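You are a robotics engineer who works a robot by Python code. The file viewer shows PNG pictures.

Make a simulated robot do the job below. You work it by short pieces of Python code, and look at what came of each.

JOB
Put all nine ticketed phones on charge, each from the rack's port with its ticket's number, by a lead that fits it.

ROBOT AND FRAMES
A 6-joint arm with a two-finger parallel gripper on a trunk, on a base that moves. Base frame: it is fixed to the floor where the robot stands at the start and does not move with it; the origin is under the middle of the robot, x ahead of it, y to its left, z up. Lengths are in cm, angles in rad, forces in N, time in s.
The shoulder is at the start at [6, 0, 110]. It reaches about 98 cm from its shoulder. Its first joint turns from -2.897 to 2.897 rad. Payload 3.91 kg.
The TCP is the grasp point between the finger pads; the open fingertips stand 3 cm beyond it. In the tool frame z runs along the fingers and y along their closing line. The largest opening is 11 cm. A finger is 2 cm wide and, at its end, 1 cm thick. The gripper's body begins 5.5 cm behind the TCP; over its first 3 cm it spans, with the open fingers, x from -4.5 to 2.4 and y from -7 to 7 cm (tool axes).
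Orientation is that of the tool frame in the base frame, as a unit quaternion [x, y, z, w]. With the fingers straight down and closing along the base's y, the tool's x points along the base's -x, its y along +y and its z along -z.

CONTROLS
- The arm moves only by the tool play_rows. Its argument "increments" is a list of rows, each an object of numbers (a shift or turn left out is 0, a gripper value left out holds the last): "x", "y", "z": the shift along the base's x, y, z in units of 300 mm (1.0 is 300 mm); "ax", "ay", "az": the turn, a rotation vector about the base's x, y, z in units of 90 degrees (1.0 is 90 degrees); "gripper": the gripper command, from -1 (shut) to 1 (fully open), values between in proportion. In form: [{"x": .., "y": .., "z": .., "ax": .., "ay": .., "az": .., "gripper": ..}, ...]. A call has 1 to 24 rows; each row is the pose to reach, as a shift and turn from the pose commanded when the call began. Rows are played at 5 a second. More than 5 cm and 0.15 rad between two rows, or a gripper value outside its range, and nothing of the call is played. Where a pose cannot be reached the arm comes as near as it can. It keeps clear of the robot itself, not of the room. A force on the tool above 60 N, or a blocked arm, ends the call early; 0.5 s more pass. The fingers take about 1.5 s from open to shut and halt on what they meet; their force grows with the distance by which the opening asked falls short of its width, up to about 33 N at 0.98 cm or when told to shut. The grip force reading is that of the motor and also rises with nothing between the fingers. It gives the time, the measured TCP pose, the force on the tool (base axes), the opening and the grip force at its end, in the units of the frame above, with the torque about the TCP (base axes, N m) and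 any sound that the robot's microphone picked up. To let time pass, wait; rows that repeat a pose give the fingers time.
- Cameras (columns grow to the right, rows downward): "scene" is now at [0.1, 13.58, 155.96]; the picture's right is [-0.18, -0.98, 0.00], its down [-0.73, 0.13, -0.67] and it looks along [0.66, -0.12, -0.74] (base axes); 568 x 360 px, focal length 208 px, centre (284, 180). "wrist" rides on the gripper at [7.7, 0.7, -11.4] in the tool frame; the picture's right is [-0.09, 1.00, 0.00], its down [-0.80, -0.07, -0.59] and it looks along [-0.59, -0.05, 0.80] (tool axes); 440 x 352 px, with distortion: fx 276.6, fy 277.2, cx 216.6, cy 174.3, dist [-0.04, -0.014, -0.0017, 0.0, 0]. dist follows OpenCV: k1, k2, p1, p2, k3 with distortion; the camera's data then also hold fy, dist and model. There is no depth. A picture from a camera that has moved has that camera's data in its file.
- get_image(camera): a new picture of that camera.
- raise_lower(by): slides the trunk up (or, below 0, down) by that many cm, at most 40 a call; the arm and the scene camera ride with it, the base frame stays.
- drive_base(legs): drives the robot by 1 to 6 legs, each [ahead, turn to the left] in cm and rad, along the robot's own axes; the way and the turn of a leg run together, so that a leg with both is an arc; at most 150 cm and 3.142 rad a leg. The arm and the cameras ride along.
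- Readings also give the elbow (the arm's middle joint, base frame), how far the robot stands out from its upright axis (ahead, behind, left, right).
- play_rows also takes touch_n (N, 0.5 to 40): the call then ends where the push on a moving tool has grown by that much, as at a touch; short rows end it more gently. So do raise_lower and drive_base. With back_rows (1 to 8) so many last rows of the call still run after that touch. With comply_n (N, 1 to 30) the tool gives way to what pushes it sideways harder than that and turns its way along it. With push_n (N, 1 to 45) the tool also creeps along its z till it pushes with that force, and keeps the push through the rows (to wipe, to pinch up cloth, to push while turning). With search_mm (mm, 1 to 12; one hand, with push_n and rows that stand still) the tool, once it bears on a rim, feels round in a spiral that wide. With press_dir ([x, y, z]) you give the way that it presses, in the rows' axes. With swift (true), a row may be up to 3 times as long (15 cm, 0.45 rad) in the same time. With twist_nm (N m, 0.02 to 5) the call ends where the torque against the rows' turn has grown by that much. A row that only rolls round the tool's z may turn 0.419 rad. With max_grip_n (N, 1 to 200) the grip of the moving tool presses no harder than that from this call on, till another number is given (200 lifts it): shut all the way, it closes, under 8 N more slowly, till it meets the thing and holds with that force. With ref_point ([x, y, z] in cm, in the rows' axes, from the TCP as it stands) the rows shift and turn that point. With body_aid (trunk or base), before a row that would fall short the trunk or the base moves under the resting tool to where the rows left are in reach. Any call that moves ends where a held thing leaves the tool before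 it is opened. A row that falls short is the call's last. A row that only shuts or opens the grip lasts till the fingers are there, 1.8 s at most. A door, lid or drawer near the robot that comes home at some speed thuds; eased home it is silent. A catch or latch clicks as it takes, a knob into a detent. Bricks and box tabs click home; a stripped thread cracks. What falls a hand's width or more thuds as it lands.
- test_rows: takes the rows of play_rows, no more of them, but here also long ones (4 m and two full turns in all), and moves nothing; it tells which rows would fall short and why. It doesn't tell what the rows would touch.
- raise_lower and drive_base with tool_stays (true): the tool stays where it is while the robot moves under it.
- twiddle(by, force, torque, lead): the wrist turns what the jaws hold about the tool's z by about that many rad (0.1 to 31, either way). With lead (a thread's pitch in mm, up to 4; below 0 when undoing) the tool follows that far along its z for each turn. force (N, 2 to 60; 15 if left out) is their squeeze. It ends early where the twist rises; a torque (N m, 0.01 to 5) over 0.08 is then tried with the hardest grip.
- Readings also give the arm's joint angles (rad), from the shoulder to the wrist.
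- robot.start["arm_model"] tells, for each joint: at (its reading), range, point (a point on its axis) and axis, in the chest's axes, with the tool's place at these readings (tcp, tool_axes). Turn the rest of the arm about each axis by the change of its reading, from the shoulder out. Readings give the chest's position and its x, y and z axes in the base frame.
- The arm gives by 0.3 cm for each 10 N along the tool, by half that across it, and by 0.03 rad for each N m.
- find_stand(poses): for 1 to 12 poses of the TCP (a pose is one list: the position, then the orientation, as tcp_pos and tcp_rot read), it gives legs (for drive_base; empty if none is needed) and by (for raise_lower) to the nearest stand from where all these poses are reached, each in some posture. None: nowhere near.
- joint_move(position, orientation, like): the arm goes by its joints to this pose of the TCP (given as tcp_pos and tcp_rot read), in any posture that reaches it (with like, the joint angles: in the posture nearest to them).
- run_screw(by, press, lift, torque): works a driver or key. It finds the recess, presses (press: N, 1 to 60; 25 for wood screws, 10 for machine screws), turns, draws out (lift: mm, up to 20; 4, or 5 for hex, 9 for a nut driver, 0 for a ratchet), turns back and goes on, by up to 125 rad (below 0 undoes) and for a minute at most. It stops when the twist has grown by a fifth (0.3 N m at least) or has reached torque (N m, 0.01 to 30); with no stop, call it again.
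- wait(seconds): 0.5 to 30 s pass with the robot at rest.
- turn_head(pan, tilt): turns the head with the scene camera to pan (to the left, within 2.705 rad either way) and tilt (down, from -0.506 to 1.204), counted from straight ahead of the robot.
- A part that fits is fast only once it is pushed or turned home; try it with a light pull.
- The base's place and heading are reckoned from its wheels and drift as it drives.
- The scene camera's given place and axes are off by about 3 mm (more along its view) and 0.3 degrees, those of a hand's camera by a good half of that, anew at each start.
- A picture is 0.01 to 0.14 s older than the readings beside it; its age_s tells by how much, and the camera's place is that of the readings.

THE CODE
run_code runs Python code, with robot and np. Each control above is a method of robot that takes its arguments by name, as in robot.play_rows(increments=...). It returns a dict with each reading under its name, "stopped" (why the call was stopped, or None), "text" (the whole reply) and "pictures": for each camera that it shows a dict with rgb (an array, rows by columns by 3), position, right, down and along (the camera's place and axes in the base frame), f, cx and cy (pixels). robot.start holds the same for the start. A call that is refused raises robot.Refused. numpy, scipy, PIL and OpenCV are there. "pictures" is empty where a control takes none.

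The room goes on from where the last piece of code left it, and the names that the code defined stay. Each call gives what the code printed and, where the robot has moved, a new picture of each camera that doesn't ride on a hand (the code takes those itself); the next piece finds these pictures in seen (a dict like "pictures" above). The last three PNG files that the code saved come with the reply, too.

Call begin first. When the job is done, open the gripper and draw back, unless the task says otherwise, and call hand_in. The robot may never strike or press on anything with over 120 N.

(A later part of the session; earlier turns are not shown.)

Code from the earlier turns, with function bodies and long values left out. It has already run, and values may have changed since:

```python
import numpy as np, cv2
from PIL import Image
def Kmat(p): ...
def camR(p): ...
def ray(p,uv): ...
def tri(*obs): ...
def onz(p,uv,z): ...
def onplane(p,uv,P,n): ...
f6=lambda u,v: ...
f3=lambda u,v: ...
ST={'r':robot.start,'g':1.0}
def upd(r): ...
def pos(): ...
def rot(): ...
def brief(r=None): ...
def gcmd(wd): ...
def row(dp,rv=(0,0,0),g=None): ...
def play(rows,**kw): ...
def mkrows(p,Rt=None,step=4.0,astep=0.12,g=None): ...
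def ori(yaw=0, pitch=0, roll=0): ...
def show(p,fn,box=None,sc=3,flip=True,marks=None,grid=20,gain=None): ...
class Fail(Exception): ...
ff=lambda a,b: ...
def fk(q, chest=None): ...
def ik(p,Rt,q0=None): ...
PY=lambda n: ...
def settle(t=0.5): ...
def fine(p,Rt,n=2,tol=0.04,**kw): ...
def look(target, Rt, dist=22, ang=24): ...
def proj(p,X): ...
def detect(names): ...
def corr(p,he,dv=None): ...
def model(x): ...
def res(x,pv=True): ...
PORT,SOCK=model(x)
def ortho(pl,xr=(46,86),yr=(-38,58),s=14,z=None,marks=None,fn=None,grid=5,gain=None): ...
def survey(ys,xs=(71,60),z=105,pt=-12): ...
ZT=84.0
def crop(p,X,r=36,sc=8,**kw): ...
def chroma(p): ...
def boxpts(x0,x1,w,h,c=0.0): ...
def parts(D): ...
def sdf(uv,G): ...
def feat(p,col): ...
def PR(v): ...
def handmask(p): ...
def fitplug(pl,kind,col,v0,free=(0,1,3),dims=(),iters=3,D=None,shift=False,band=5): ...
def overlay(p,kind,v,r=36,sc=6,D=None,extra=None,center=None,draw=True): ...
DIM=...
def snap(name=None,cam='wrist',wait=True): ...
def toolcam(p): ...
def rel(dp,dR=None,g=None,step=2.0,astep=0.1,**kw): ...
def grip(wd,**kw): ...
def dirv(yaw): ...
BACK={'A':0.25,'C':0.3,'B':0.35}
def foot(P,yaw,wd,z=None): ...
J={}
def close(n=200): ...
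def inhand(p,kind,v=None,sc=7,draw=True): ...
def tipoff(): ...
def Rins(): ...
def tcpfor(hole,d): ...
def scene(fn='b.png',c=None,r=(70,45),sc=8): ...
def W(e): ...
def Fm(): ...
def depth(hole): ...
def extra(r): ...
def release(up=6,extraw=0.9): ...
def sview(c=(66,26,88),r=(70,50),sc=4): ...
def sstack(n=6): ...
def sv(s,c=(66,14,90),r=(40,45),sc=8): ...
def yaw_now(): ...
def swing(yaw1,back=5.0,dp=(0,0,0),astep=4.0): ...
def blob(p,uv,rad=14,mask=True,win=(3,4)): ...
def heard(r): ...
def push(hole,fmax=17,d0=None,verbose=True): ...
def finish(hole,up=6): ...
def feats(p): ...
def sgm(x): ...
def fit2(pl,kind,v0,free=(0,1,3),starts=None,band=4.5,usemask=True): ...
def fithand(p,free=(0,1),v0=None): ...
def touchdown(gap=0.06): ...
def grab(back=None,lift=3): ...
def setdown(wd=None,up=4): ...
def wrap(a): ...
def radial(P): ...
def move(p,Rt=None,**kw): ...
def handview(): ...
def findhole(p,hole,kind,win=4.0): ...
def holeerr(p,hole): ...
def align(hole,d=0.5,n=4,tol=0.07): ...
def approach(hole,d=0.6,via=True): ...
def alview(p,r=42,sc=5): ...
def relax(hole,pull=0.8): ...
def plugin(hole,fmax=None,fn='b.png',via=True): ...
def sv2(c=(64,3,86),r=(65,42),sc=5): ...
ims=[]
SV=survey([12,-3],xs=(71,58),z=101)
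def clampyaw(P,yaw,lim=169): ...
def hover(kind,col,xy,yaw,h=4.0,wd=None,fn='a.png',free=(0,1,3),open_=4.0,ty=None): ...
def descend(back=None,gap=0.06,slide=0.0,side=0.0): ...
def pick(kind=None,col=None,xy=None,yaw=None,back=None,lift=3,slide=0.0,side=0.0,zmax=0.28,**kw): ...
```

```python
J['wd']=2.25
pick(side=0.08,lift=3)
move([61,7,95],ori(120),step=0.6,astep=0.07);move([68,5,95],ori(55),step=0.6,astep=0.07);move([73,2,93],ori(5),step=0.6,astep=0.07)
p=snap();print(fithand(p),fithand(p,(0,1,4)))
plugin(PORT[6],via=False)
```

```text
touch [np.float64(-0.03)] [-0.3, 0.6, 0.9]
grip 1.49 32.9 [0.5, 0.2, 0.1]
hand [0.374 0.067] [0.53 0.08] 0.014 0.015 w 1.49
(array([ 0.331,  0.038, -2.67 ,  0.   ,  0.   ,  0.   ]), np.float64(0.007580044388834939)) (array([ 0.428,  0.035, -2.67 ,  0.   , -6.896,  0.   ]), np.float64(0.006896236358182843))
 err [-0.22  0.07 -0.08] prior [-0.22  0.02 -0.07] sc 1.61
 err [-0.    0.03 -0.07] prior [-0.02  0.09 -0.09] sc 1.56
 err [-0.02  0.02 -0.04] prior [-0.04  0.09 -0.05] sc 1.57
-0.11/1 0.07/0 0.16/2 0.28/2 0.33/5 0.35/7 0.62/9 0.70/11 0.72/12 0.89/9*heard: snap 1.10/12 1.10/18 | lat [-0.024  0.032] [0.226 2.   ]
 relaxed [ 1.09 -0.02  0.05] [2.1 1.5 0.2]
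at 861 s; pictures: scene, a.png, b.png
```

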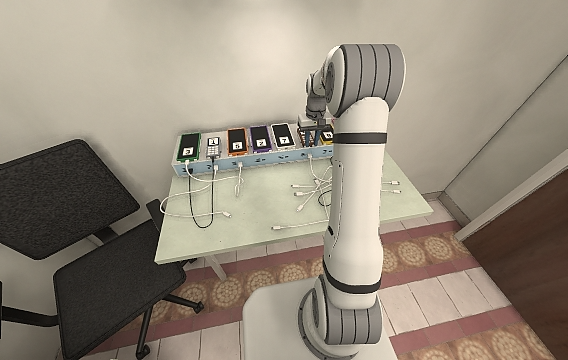

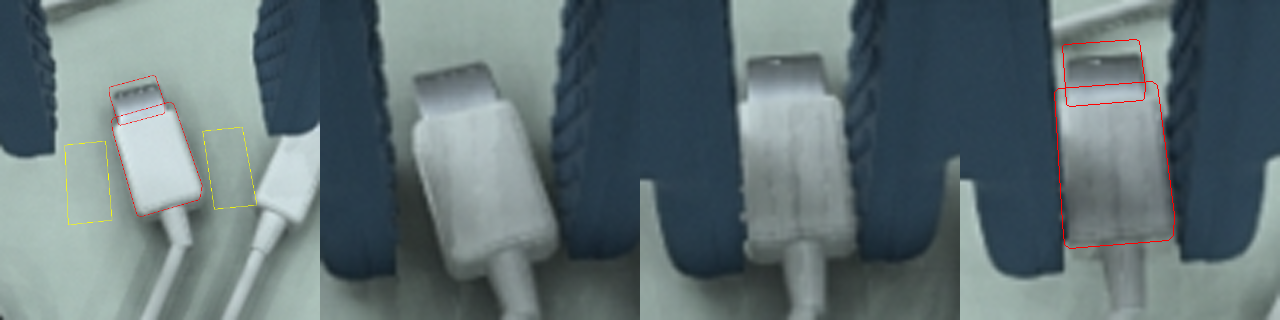

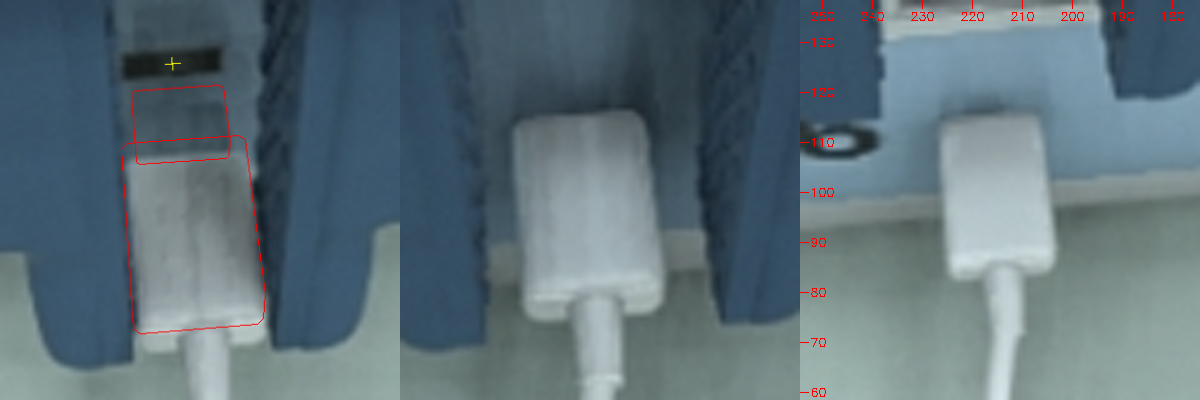

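```python
def grab(back=None,lift=3):
    kind=J['kind'];p0=snap()
    close(); p1=snap(); rel([0,0,lift],step=0.5); p2=snap()
    h0=np.array([(BACK[kind] if back is None else back)-0.03,0.05,-3+DIM[kind]['H']/2-0.06,0,0,0]);J['h']=h0
    h1,e1=fithand(p1);h2,e2=fithand(p2);print('hand',h1[:2],h2[:2],'%.3f %.3f'%(e1,e2),'w',ST['r']['grip_width']);J['h']=np.median([h0,h1,h2],0)
    J['ims']=[cv2.resize(J['im'],(320,320)),inhand(p1,kind,sc=4,draw=False),inhand(p2,kind,sc=4)];J['p2']=p2
    Image.fromarray(np.hstack(J['ims'])).save('a.png')
    if abs(ST['r']['grip_width']-{'A':1.48,'C':1.12,'B':0.76}[kind])>0.09: raise Fail('grip width')
def over(x,y,z=103,xr=None,yr=None,s=30,fn='a.png',gain=(30,245)):
    move(np.r_[pos()[:2],max(pos()[2],101)],None,g=gcmd(4));move([x,y,max(z,101)],ori(0,-12),g=1)
    if z<101: move([x,y,z],ori(0,-12))
    a=snap();J['ov']=a
    ortho([a],xr or (x-11,x+8),yr or (y-14,y+14),s,z=84.4,fn=fn,gain=gain)
    return a
over(68,0,z=104,xr=(54,80),yr=(-18,14),s=32);
```

```text
at 864 s; pictures: scene, a.png
```

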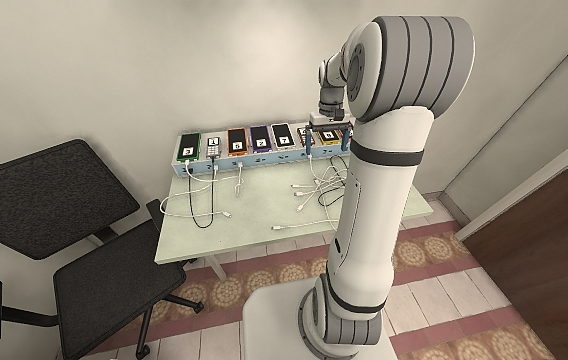

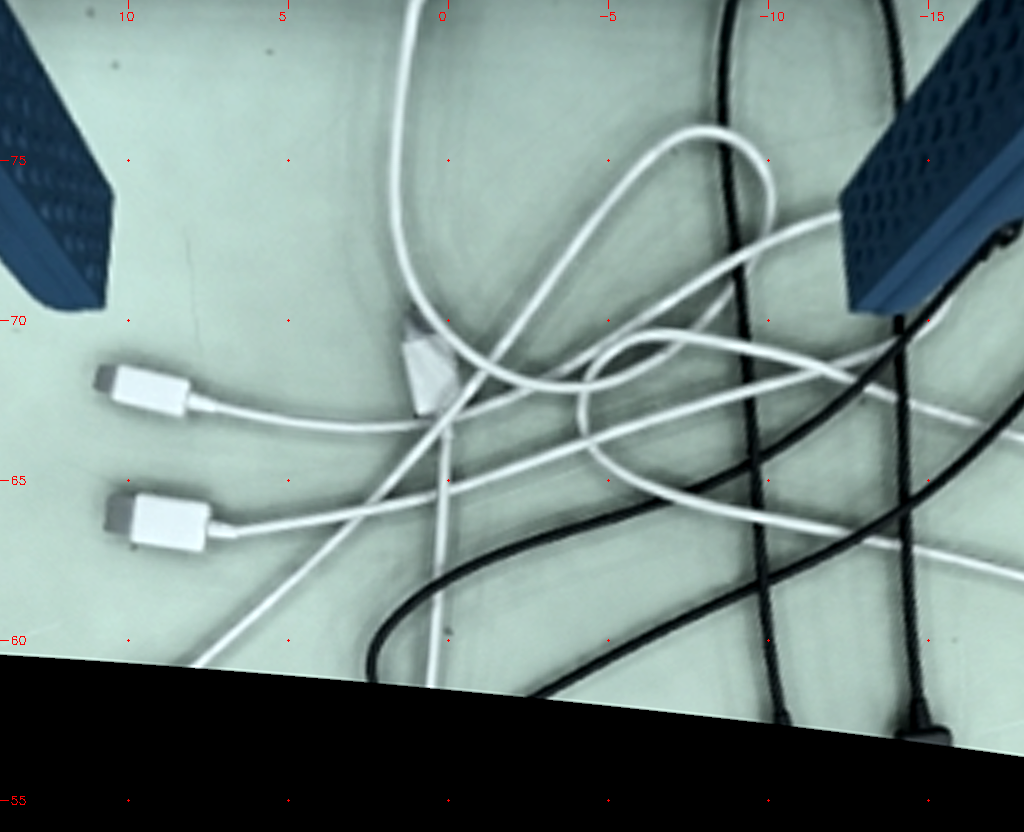

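```python
move([66,1,93],ori(0,0));a=snap();move([66,1,93],ori(70,0));b=snap()
Image.fromarray(np.hstack([crop(p,[65.5,0.8,84.4],r=50,sc=6,gain=(90,240)) for p in(a,b)])).save('a.png')
```

```text
at 868 s; pictures: scene, a.png
```

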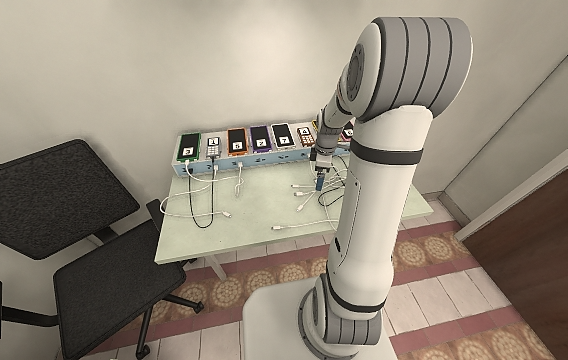

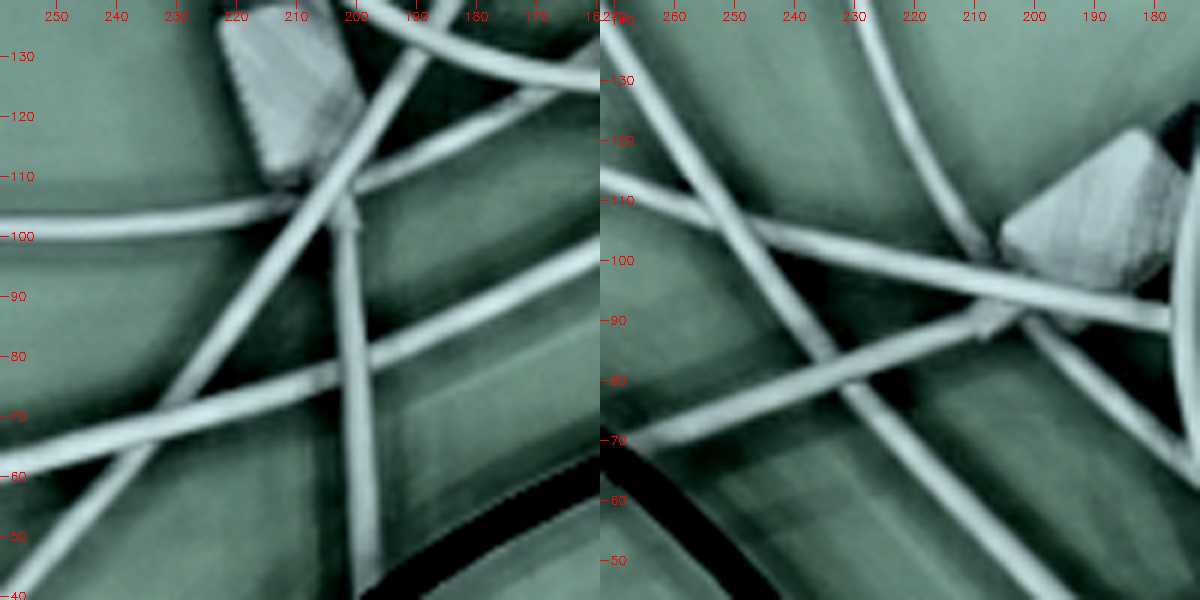

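```python
pick('A','w',[63.7,8.7],88,lift=2)
move([59,7.5,90],ori(120),step=0.5,astep=0.07);move([55.0,4.8,89.5],ori(152),step=0.5,astep=0.07)
setdown(up=5)
over(66,2,z=104,xr=(50,76),yr=(-16,16),s=26,fn='b.png');
```

```text
plug [63.62  8.65 84.39 81.16  0.    0.  ] fit 0.008 grip yaw 81
touch [np.float64(0.0)] [-0.8, 0.3, 0.7]
grip 1.48 33.0 [0.1, -0.2, 0.2]
hand [0.073 0.091] [0.046 0.074] 0.012 0.010 w 1.48
touch [np.float64(0.02)] [-0.2, 0.4, 0.3]
at 905 s; pictures: scene, a.png, b.png
```

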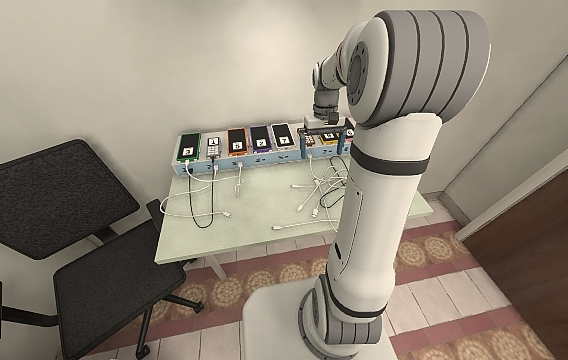

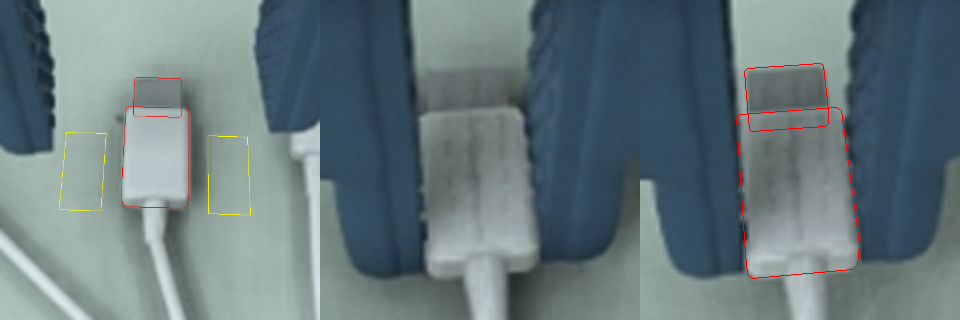

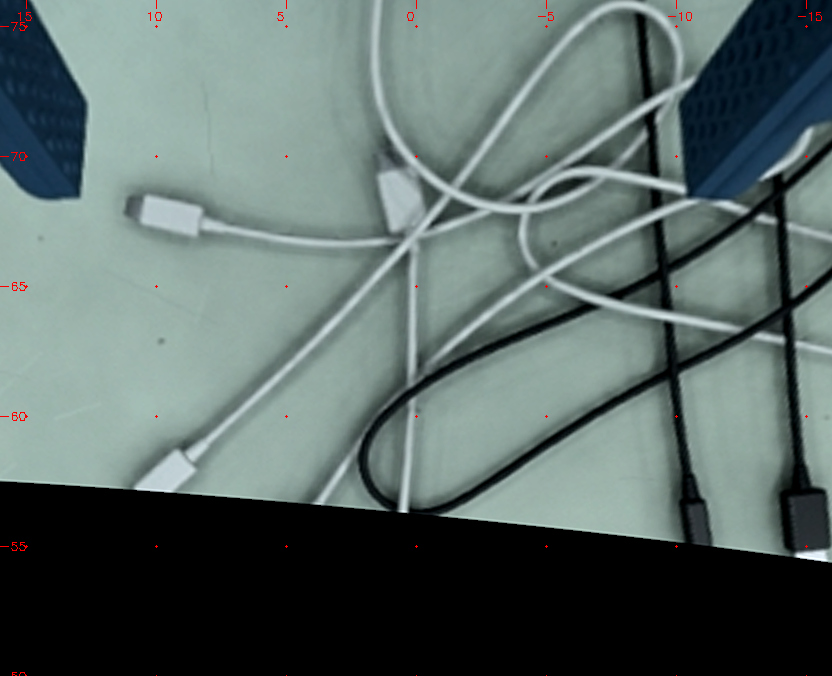

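```python
pick('C','w',[51.0,19.2],86,lift=3)
move([52,12,104],ori(60),step=0.8);move([56,2,116],ori(20),step=0.8)
r=upd(robot.raise_lower(by=10));settle()
ims=[]
for P,pt in (([60,0,130],5),([63,0,135],10),([64,0,139],15),([65,0,143],20)):
    move(P,ori(0,pt),step=0.5,astep=0.05);settle();ims.append(sv2(c=(62,0,87),r=(38,30),sc=8))
Image.fromarray(np.vstack([np.hstack(ims[:2]),np.hstack(ims[2:])])).save('b.png');print(Fm())
```

```text
plug [51.09 18.96 84.31 86.28  0.    0.  ] fit 0.004 grip yaw 86
touch [np.float64(-0.03)] [0.5, -0.1, 1.2]
grip 1.11 32.7 [-0.2, 0.4, -0.3]
hand [0.246 0.087] [0.168 0.061] 0.014 0.016 w 1.11
[-0.191  0.306 -1.3  ]
at 949 s; pictures: scene, a.png, b.png
```

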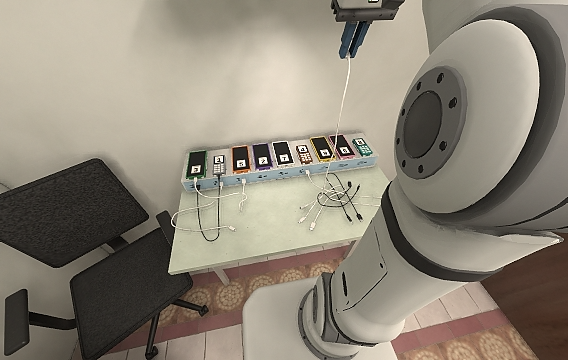

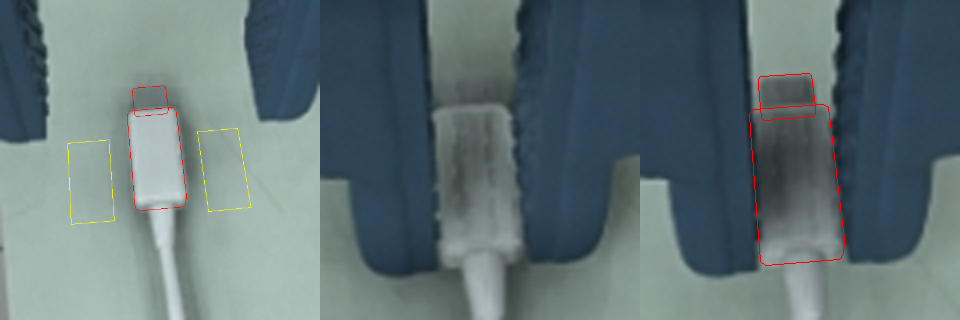

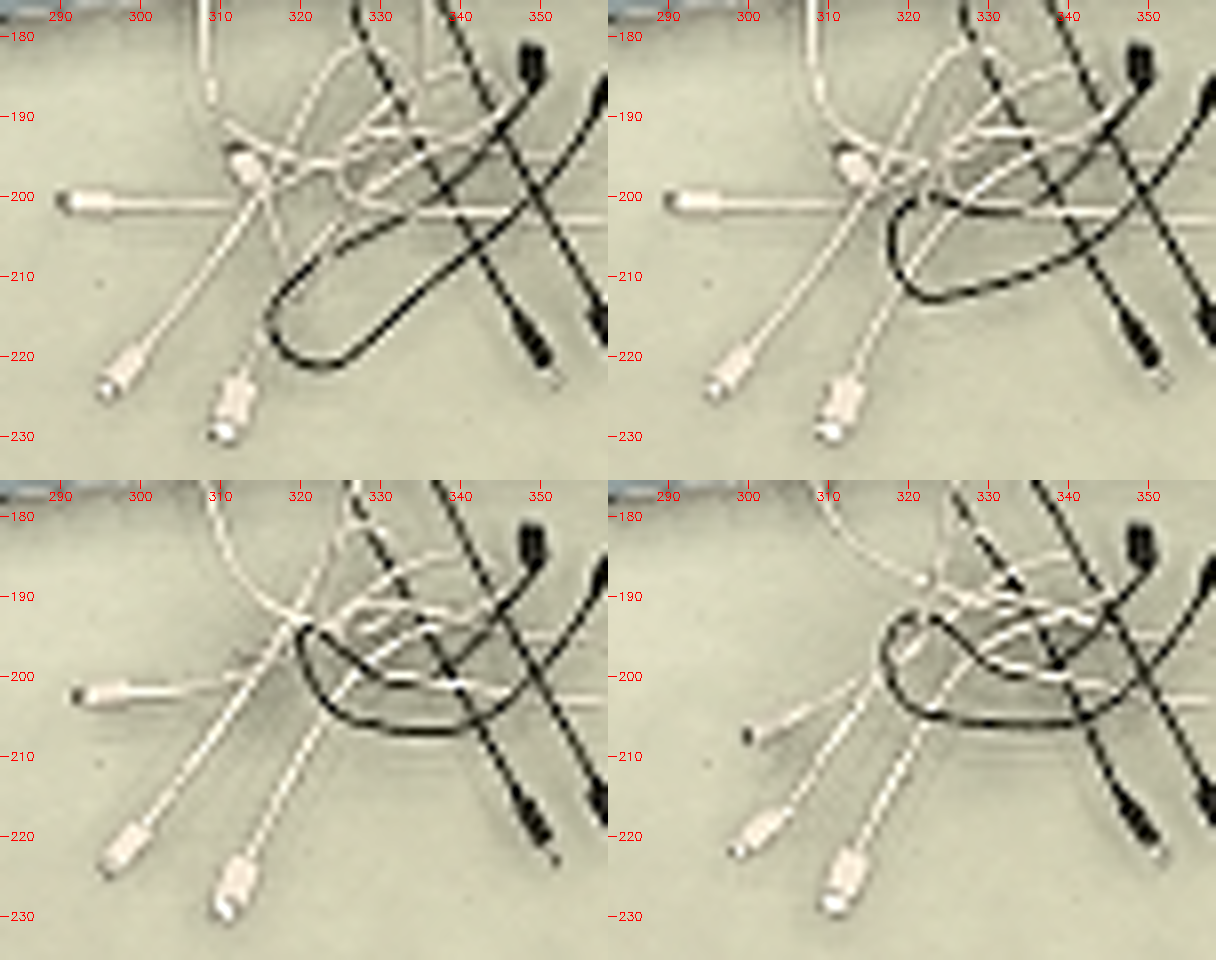

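```python
s1=sstack(5)
rows=[row(d) for d in ([2,0,-1],[0,0,1],[-2,0,-1],[0,0,1],[0,2,-1],[0,0,1],[0,-2,-1],[0,0,1],[0,0,-1.5],[0,0,1.5],[0,0,-1.5],[0,0,1.5],[0,0,0])];play(rows);settle(1.0)
s2=sstack(5)
Image.fromarray(np.hstack([sv(s,c=(64,-3,88),r=(36,32),sc=10) for s in(s1,s2)])).save('a.png');print(Fm())
```

```text
[-0.6    0.017 -0.9  ]
at 954 s; pictures: scene, a.png
```

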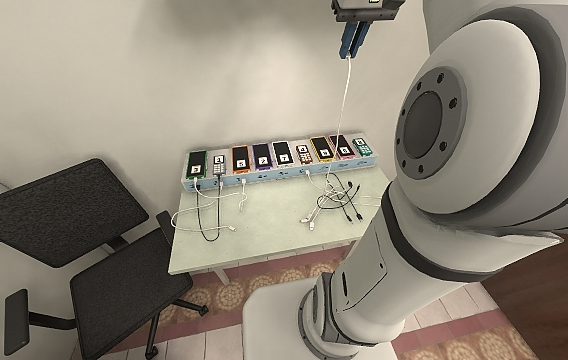

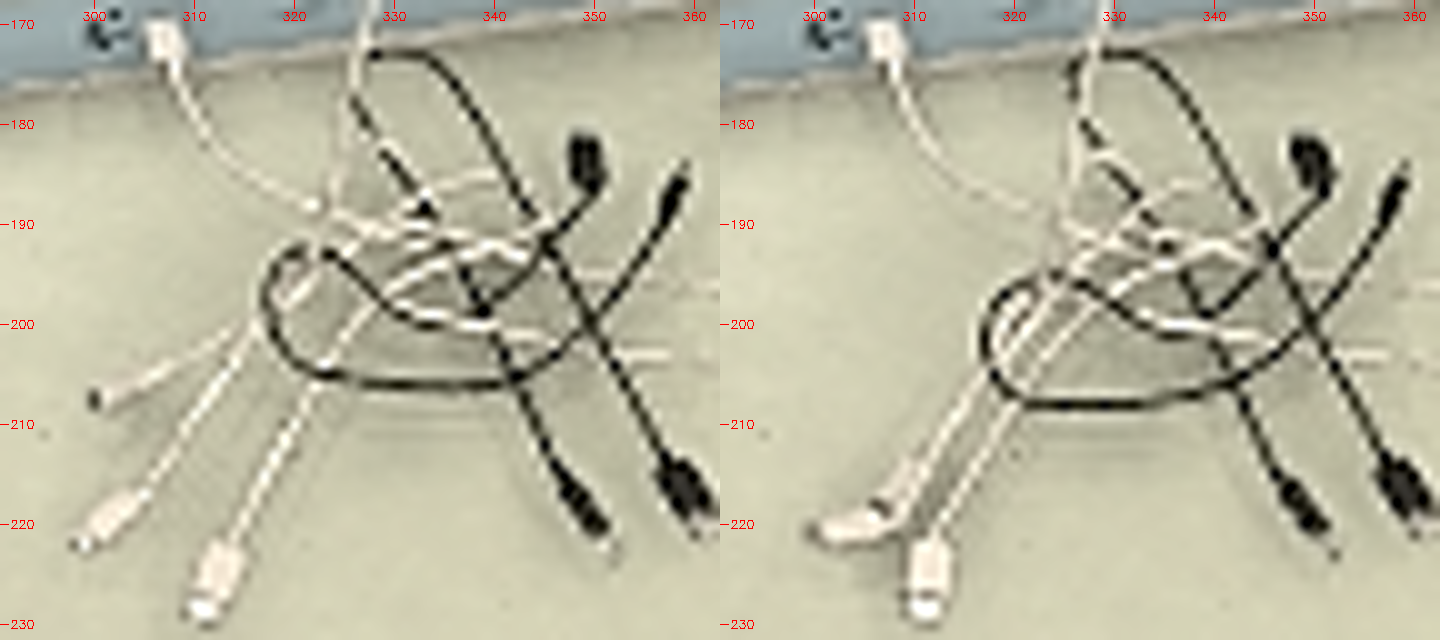

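```python
for P,pt in (([63,1,137],15),([60,1,131],5),([56,2,126],0)):
    move(P,ori(0,pt),step=0.5,astep=0.05)
r=upd(robot.raise_lower(by=-10));settle()
move([50,4,108],ori(45),step=0.8);move([49,13,98],ori(80),step=0.8);move([51,21,90],ori(80),step=0.8)
setdown()
move([60,10,102],ori(0,-8),g=1)
SV=survey([6,-10],xs=(72,58),z=102)
ortho(SV,(46,82),(-26,24),26,fn='a.png',gain=(30,245));
```

```text
touch [np.float64(0.1)] [-0.2, -0.1, 0.0]
at 995 s; pictures: scene, a.png
```

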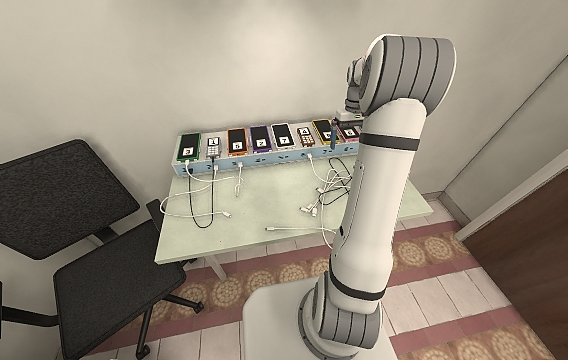

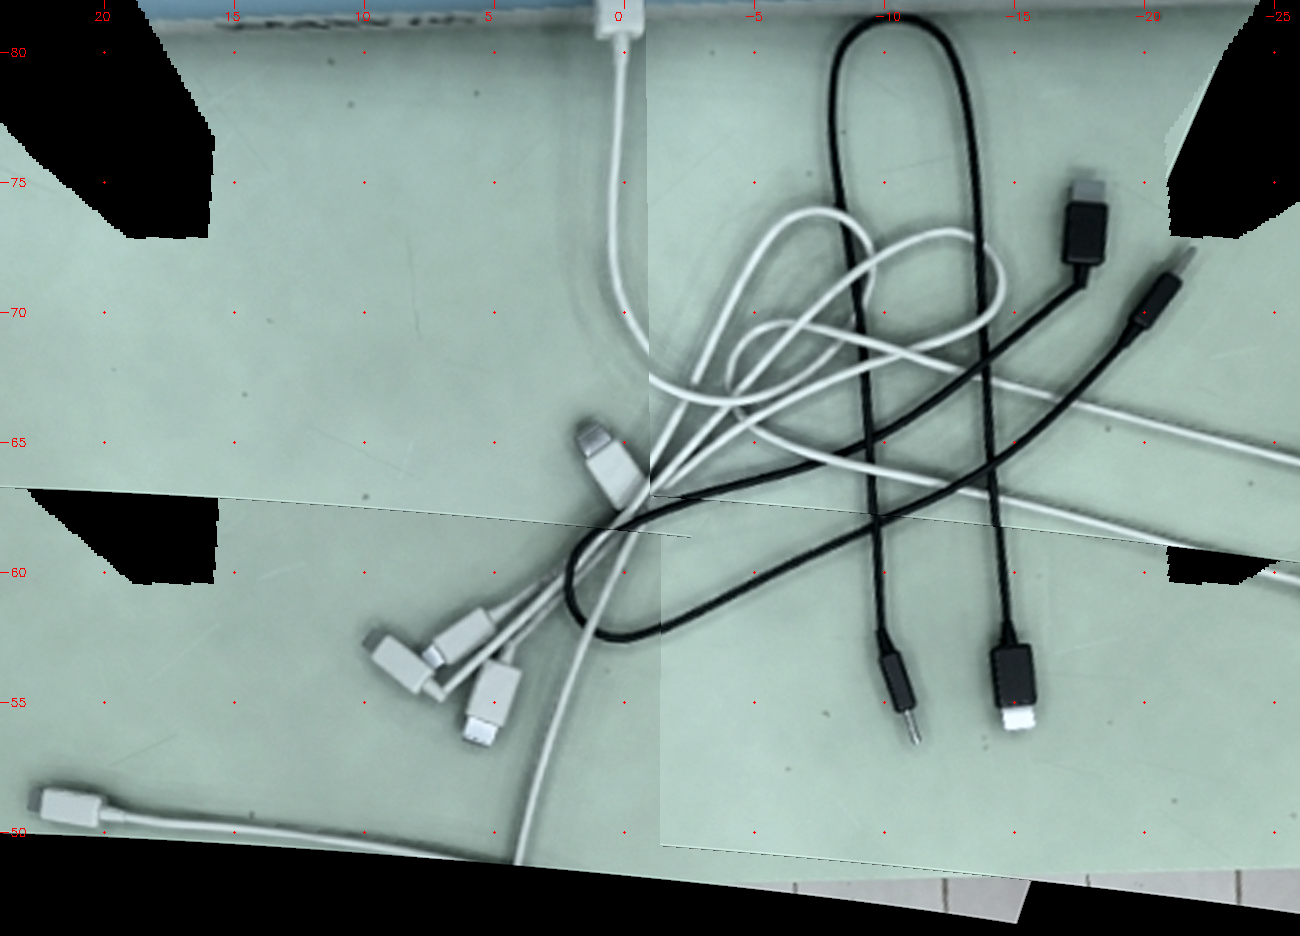

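```python
move([62,1,101],ori(0,0),g=1);move([62,1,94],ori(0,0));a=snap();move([61,2,94],ori(-70,0));b=snap()
Image.fromarray(np.hstack([crop(p,[61,1,84.4],r=64,sc=6,gain=(30,240)) for p in(a,b)])).save('a.png')
```

```text
at 1001 s; pictures: scene, a.png
```

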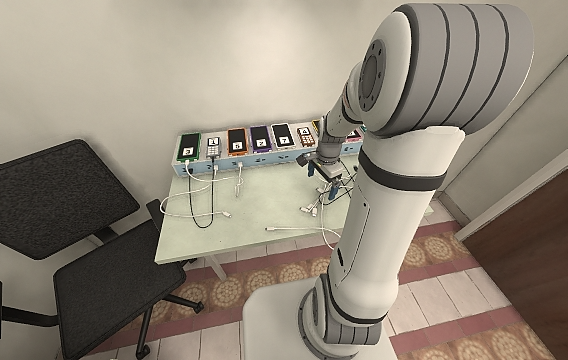

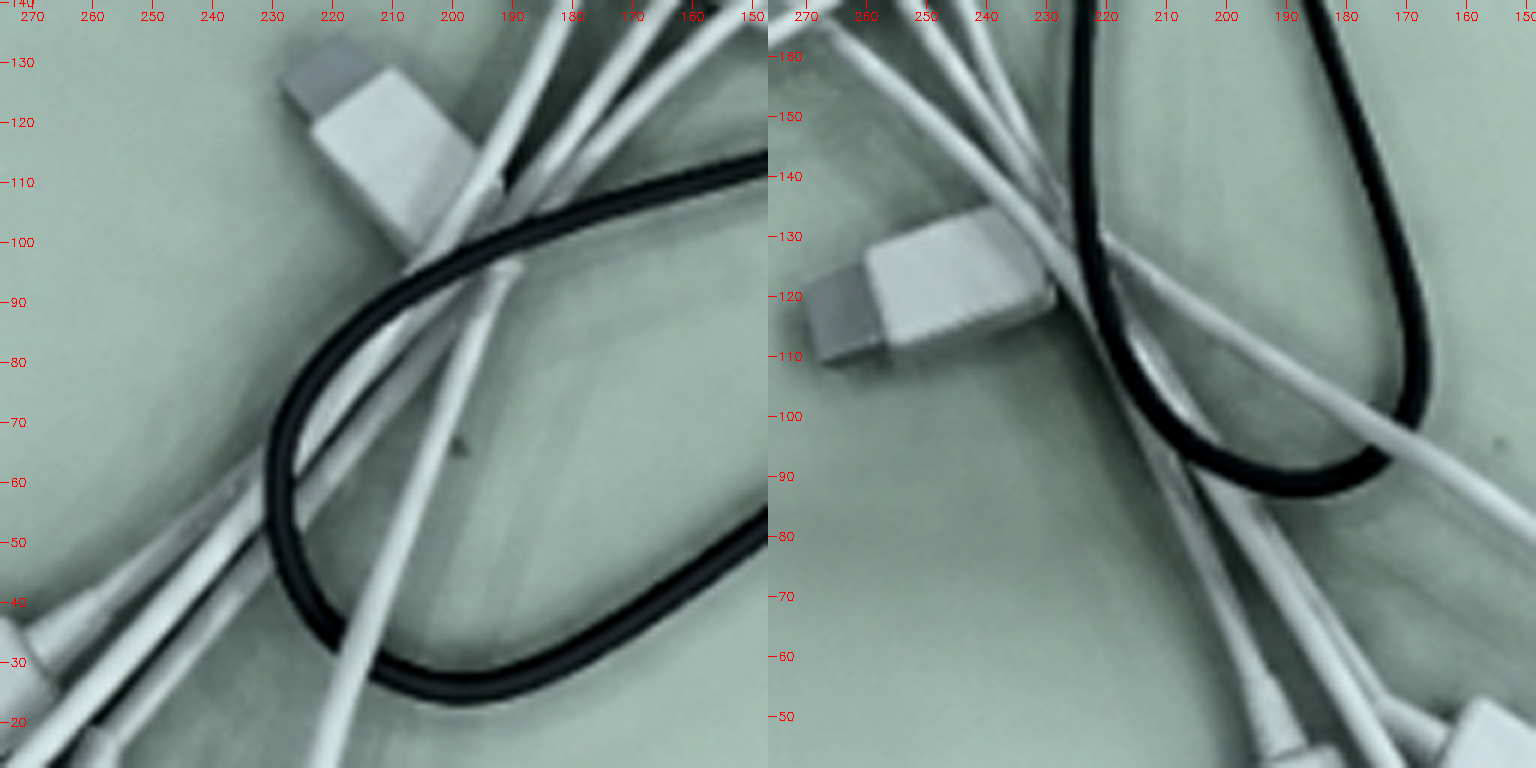

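```python
def pickrev(kind,col,xy,yaw,lift=2.5,wd=None,**kw):
    # grip with the hand turned round: only for moving a plug to a resting place
    hover(kind,col,xy,yaw,fn=None,ty=wrap(yaw+180),wd=wd,**kw)
    if J['fit']>0.045 or np.linalg.norm(J['v'][:2]-xy[:2])>0.9: Image.fromarray(J['im']).save('a.png');raise Fail('check fit')
    J['gy']=wrap(J['v'][3]+180)
    z=descend(0.0)
    if z>0.45: raise Fail('high')
    close();rel([0,0,lift],step=0.5)
def carry(pts,step=0.6):
    # pts: (x,y,fingertip height above the table,tool yaw)
    for x,y,h,yw in pts: move([x,y,ZT+3+h],ori(yw),step=step,astep=0.07)
pickrev('B','k',[55.9,-10.5],-163,wd=1.9)
carry([(57,-6.5,3,-25),(60.6,-3.4,2.5,-66)])
setdown(wd=1.5,up=5)
pick('B','k',[70.4,-20.5],-42,wd=1.9,lift=3)
carry([(64,-21,8,-60),(56,-22,9,-80),(50,-23,5,-95),(50.5,-25,2,-90)])
setdown(wd=1.7,up=5)
over(63,-12,z=108,xr=(47,76),yr=(-32,6),s=22,fn='b.png');
```

```text
plug [  55.79  -10.44   84.4  -161.76    0.      0.  ] fit 0.021 grip yaw 17
touch [np.float64(0.01)] [0.9, -0.4, 1.1]
grip 0.81 32.9 [0.3, 0.7, 0.2]
touch [np.float64(-0.03)] [0.5, 0.0, 1.0]
plug [ 70.37 -20.33  84.4  -36.79   0.     0.  ] fit 0.016 grip yaw -37
touch [np.float64(-0.01)] [-0.6, -0.1, 0.8]
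grip 0.75 33.1 [-1.3, -0.6, -0.1]
hand [0.365 0.079] [0.379 0.066] 0.032 0.037 w 0.75
touch [np.float64(-0.04)] [-0.9, 0.0, 1.1]
at 1073 s; pictures: scene, a.png, b.png
```

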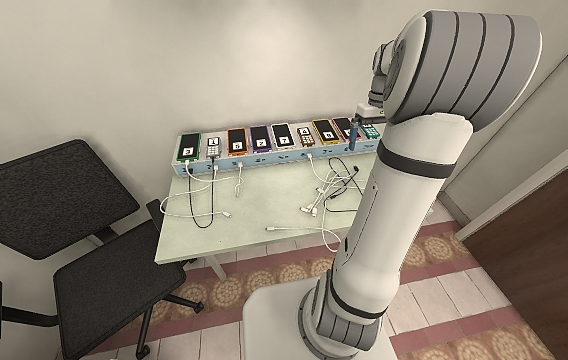

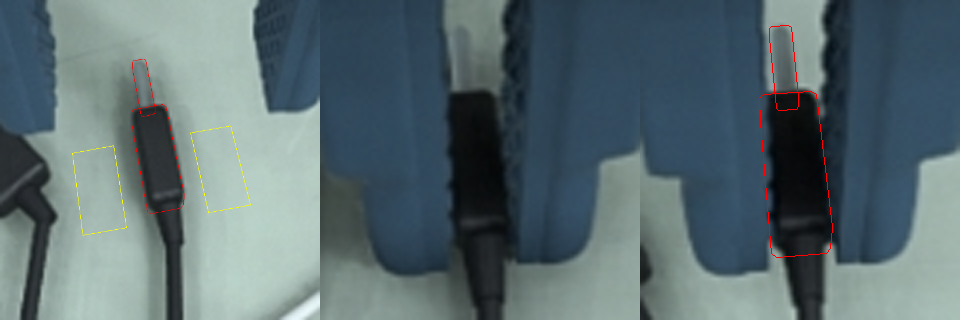

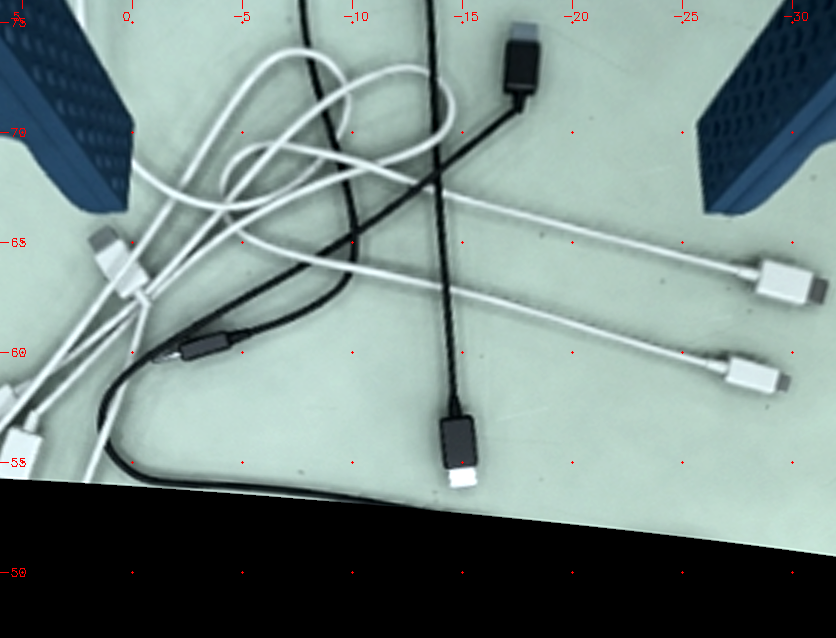

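```python
pick('A','k',[56.0,-14.75],-176,lift=3)
carry([(59,-21,5,-135),(65,-25.5,5,-100),(69,-26.5,2,-88)])
setdown(up=5)
hover('C','w',[56.5,8.6],50,wd=1.9,fn='b.png');
```

```text
plug [  56.02  -14.95   84.39 -173.91    0.      0.  ] fit 0.023 grip yaw -174
touch [np.float64(-0.03)] [-0.1, 0.3, -0.5]
grip 1.49 32.6 [0.2, 1.4, 0.8]
hand [0.411 0.124] [0.433 0.059] 0.023 0.025 w 1.49
touch [np.float64(0.02)] [0.7, 0.2, 1.3]
plug [56.41  8.62 84.31 53.42  0.    0.  ] fit 0.009 grip yaw 53
at 1119 s; pictures: scene, a.png, b.png
```

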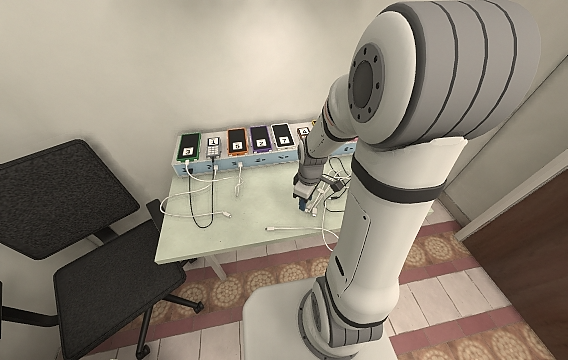

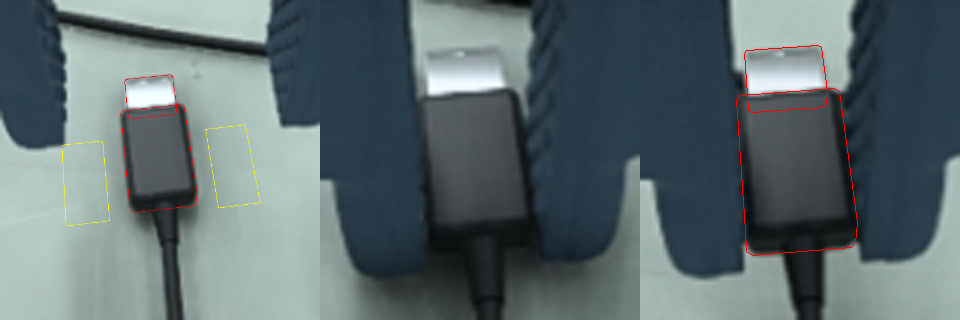

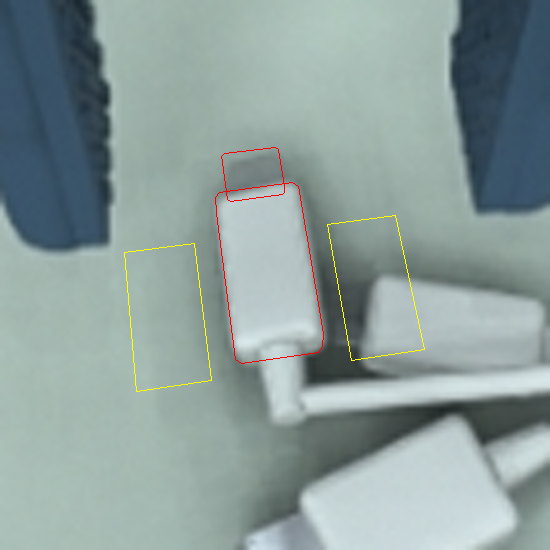

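```python
z=descend(-1.3)
if z>0.3: raise Fail('high')
close();rel([0,0,3],step=0.5)
carry([(61,13,5,70),(67,15,5,75),(71,15,2,75)])
setdown(up=5)
over(65,4,z=104,xr=(50,76),yr=(-12,20),s=26,fn='a.png');
```

```text
touch [np.float64(0.07)] [0.5, 0.0, 1.1]
grip 1.12 33.1 [0.6, -0.4, 0.0]
touch [np.float64(0.01)] [-0.6, 0.2, 1.0]
at 1151 s; pictures: scene, a.png
```

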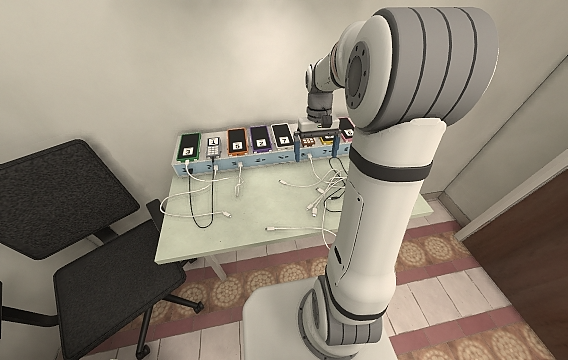

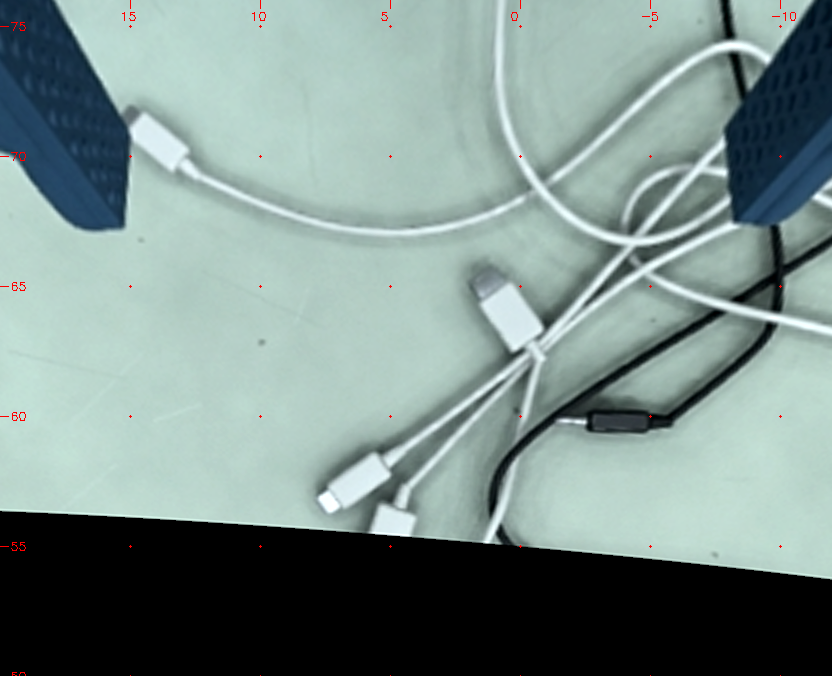

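```python
hover('A','w',[63.8,0.35],34,wd=2.3,fn='a.png',free=(0,1,3))
z=descend(-0.6)
if z>0.45: raise Fail('high')
close();rel([0,0,3],step=0.5)
carry([(62,-1.5,5,-20),(58,-4,4,-80),(56,-5,2,-110)])
setdown(wd=2.2,up=5)
over(63,0,z=104,xr=(49,73),yr=(-15,15),s=26,fn='b.png');
```

```text
plug [63.82  0.29 84.39 34.62  0.    0.  ] fit 0.012 grip yaw 35
touch [np.float64(0.04)] [0.6, 0.6, 0.5]
grip 1.48 33.0 [1.1, -0.1, 0.9]
touch [np.float64(0.11)] [0.0, -0.1, 1.1]
at 1190 s; pictures: scene, a.png, b.png
```

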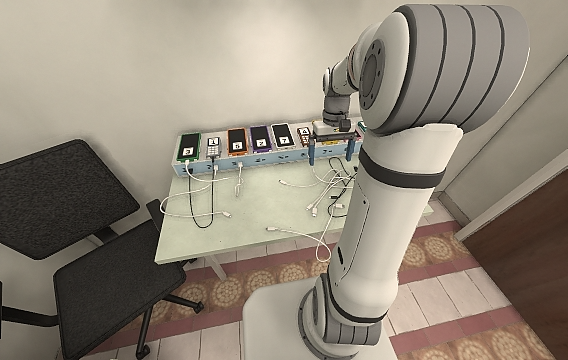

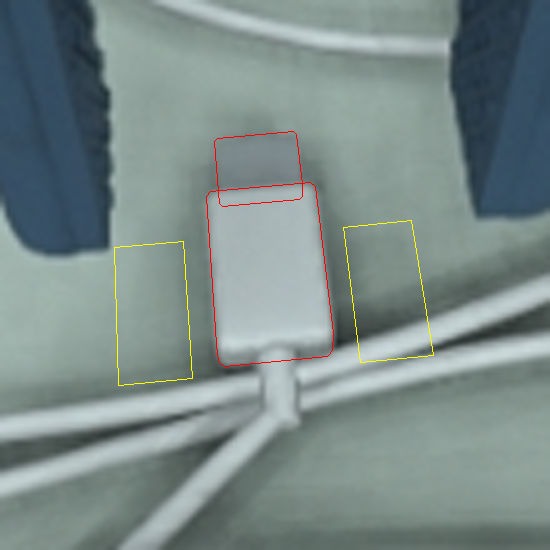

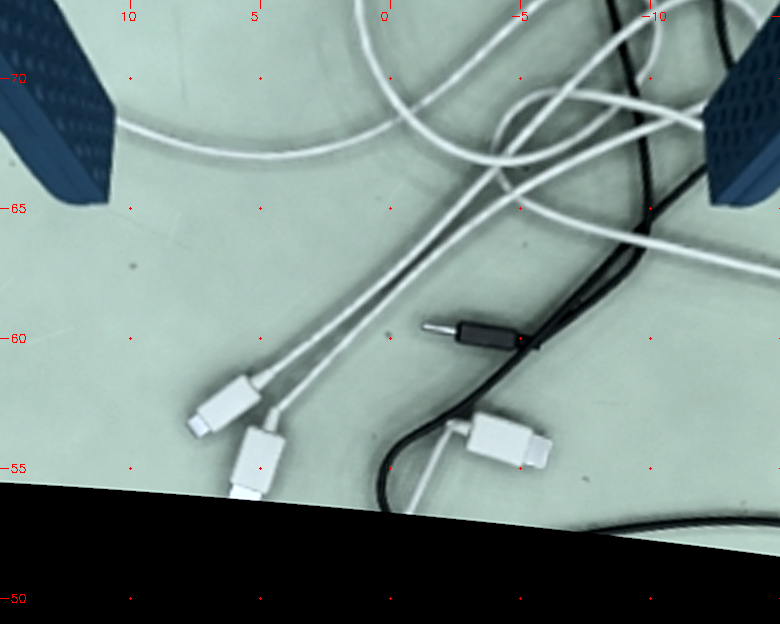

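```python
hover('A','w',[55.3,5.1],163,wd=2.1,fn='a.png');
```

```text
plug [ 55.21   4.98  84.39 161.37   0.     0.  ] fit 0.011 grip yaw 161
at 1199 s; pictures: scene, a.png
```

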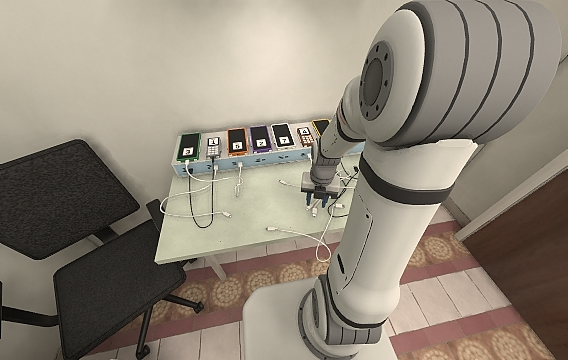

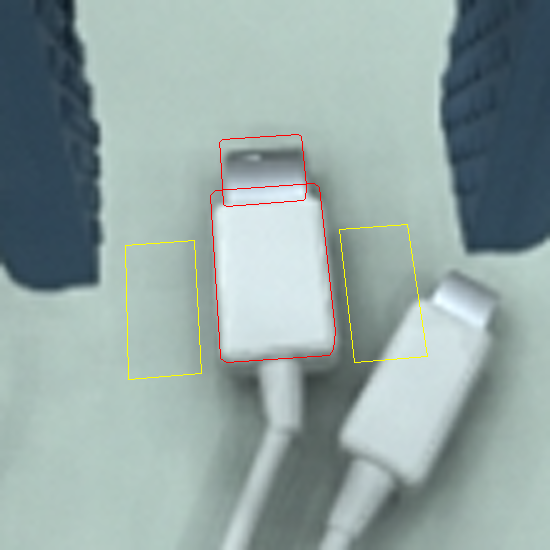

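```python
J['v'][:3]-=dirv(J['v'][3])*0.2
pick(slide=1.2,lift=3)
carry([(60,4,7,115),(66,-1,8,55),(72,-7,7,5)])
p=snap();h,e=fithand(p);print(h,e);J['h'][0]=np.median([J['h'][0],h[0],fithand(J['p2'])[0][0]])
plugin(PORT[7],via=False)
```

```text
touch [np.float64(-0.0)] [0.1, 0.2, 0.8]
grip 1.5 33.0 [0.4, 0.3, 0.6]
hand [0.139 0.063] [0.266 0.061] 0.015 0.014 w 1.5
[ 0.125  0.034 -2.67   0.     0.     0.   ] 0.013460348327211137
 err [-0.18 -0.01 -0.08] prior [-0.19 -0.01 -0.09] sc 1.64
 err [-0.04 -0.06 -0.14] prior [-0.02 -0.14 -0.11] sc 1.69
 err [-0.07 -0.04  0.02] prior [-0.   -0.05  0.07] sc 1.63
-0.14/0 -0.04/3 0.17/3 0.27/6 0.47/7 0.40/9 0.44/9 0.69/9 0.96/10*heard: snap 0.89/11 0.90/15 | lat [0.041 0.055] [0.545 2.1  ]
 relaxed [0.9  0.04 0.07] [ 2.5  2.3 -2.2]
at 1259 s; pictures: scene, a.png, b.png
```

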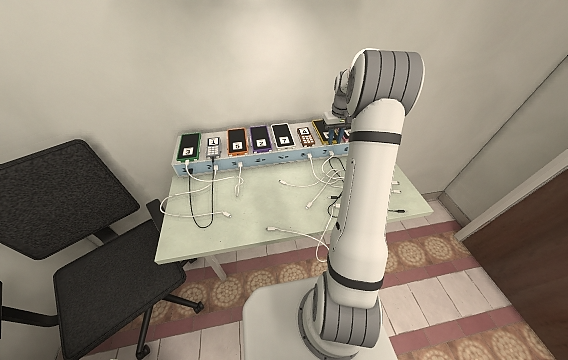

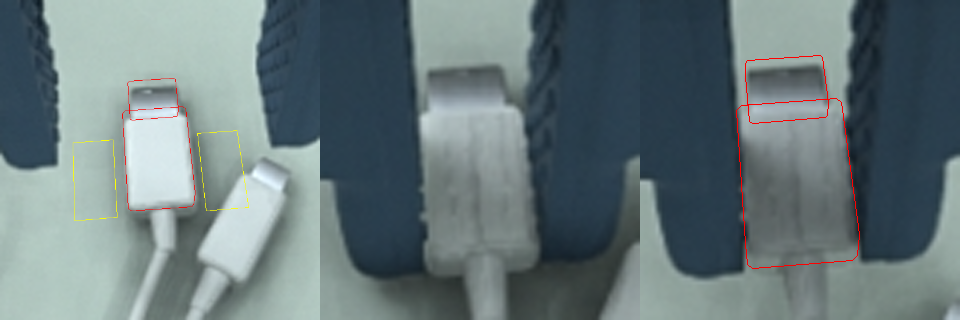

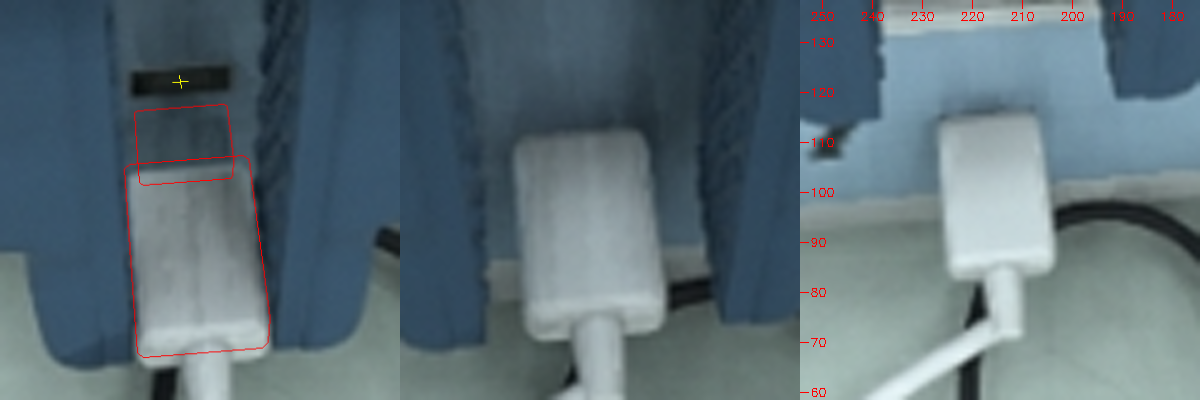

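```python
def bigview(ys=(6,-10,-24),xs=(73,60),xr=(46,83),yr=(-36,22),s=22,fn='a.png',z=104):
    move(np.r_[pos()[:2],max(pos()[2],z)],None,g=gcmd(4))
    SV=survey(ys,xs=xs,z=z);J['SV']=SV
    ortho(SV,xr,yr,s,fn=fn,gain=(20,245))
bigview()
```

```text
at 1271 s; pictures: scene, a.png
```

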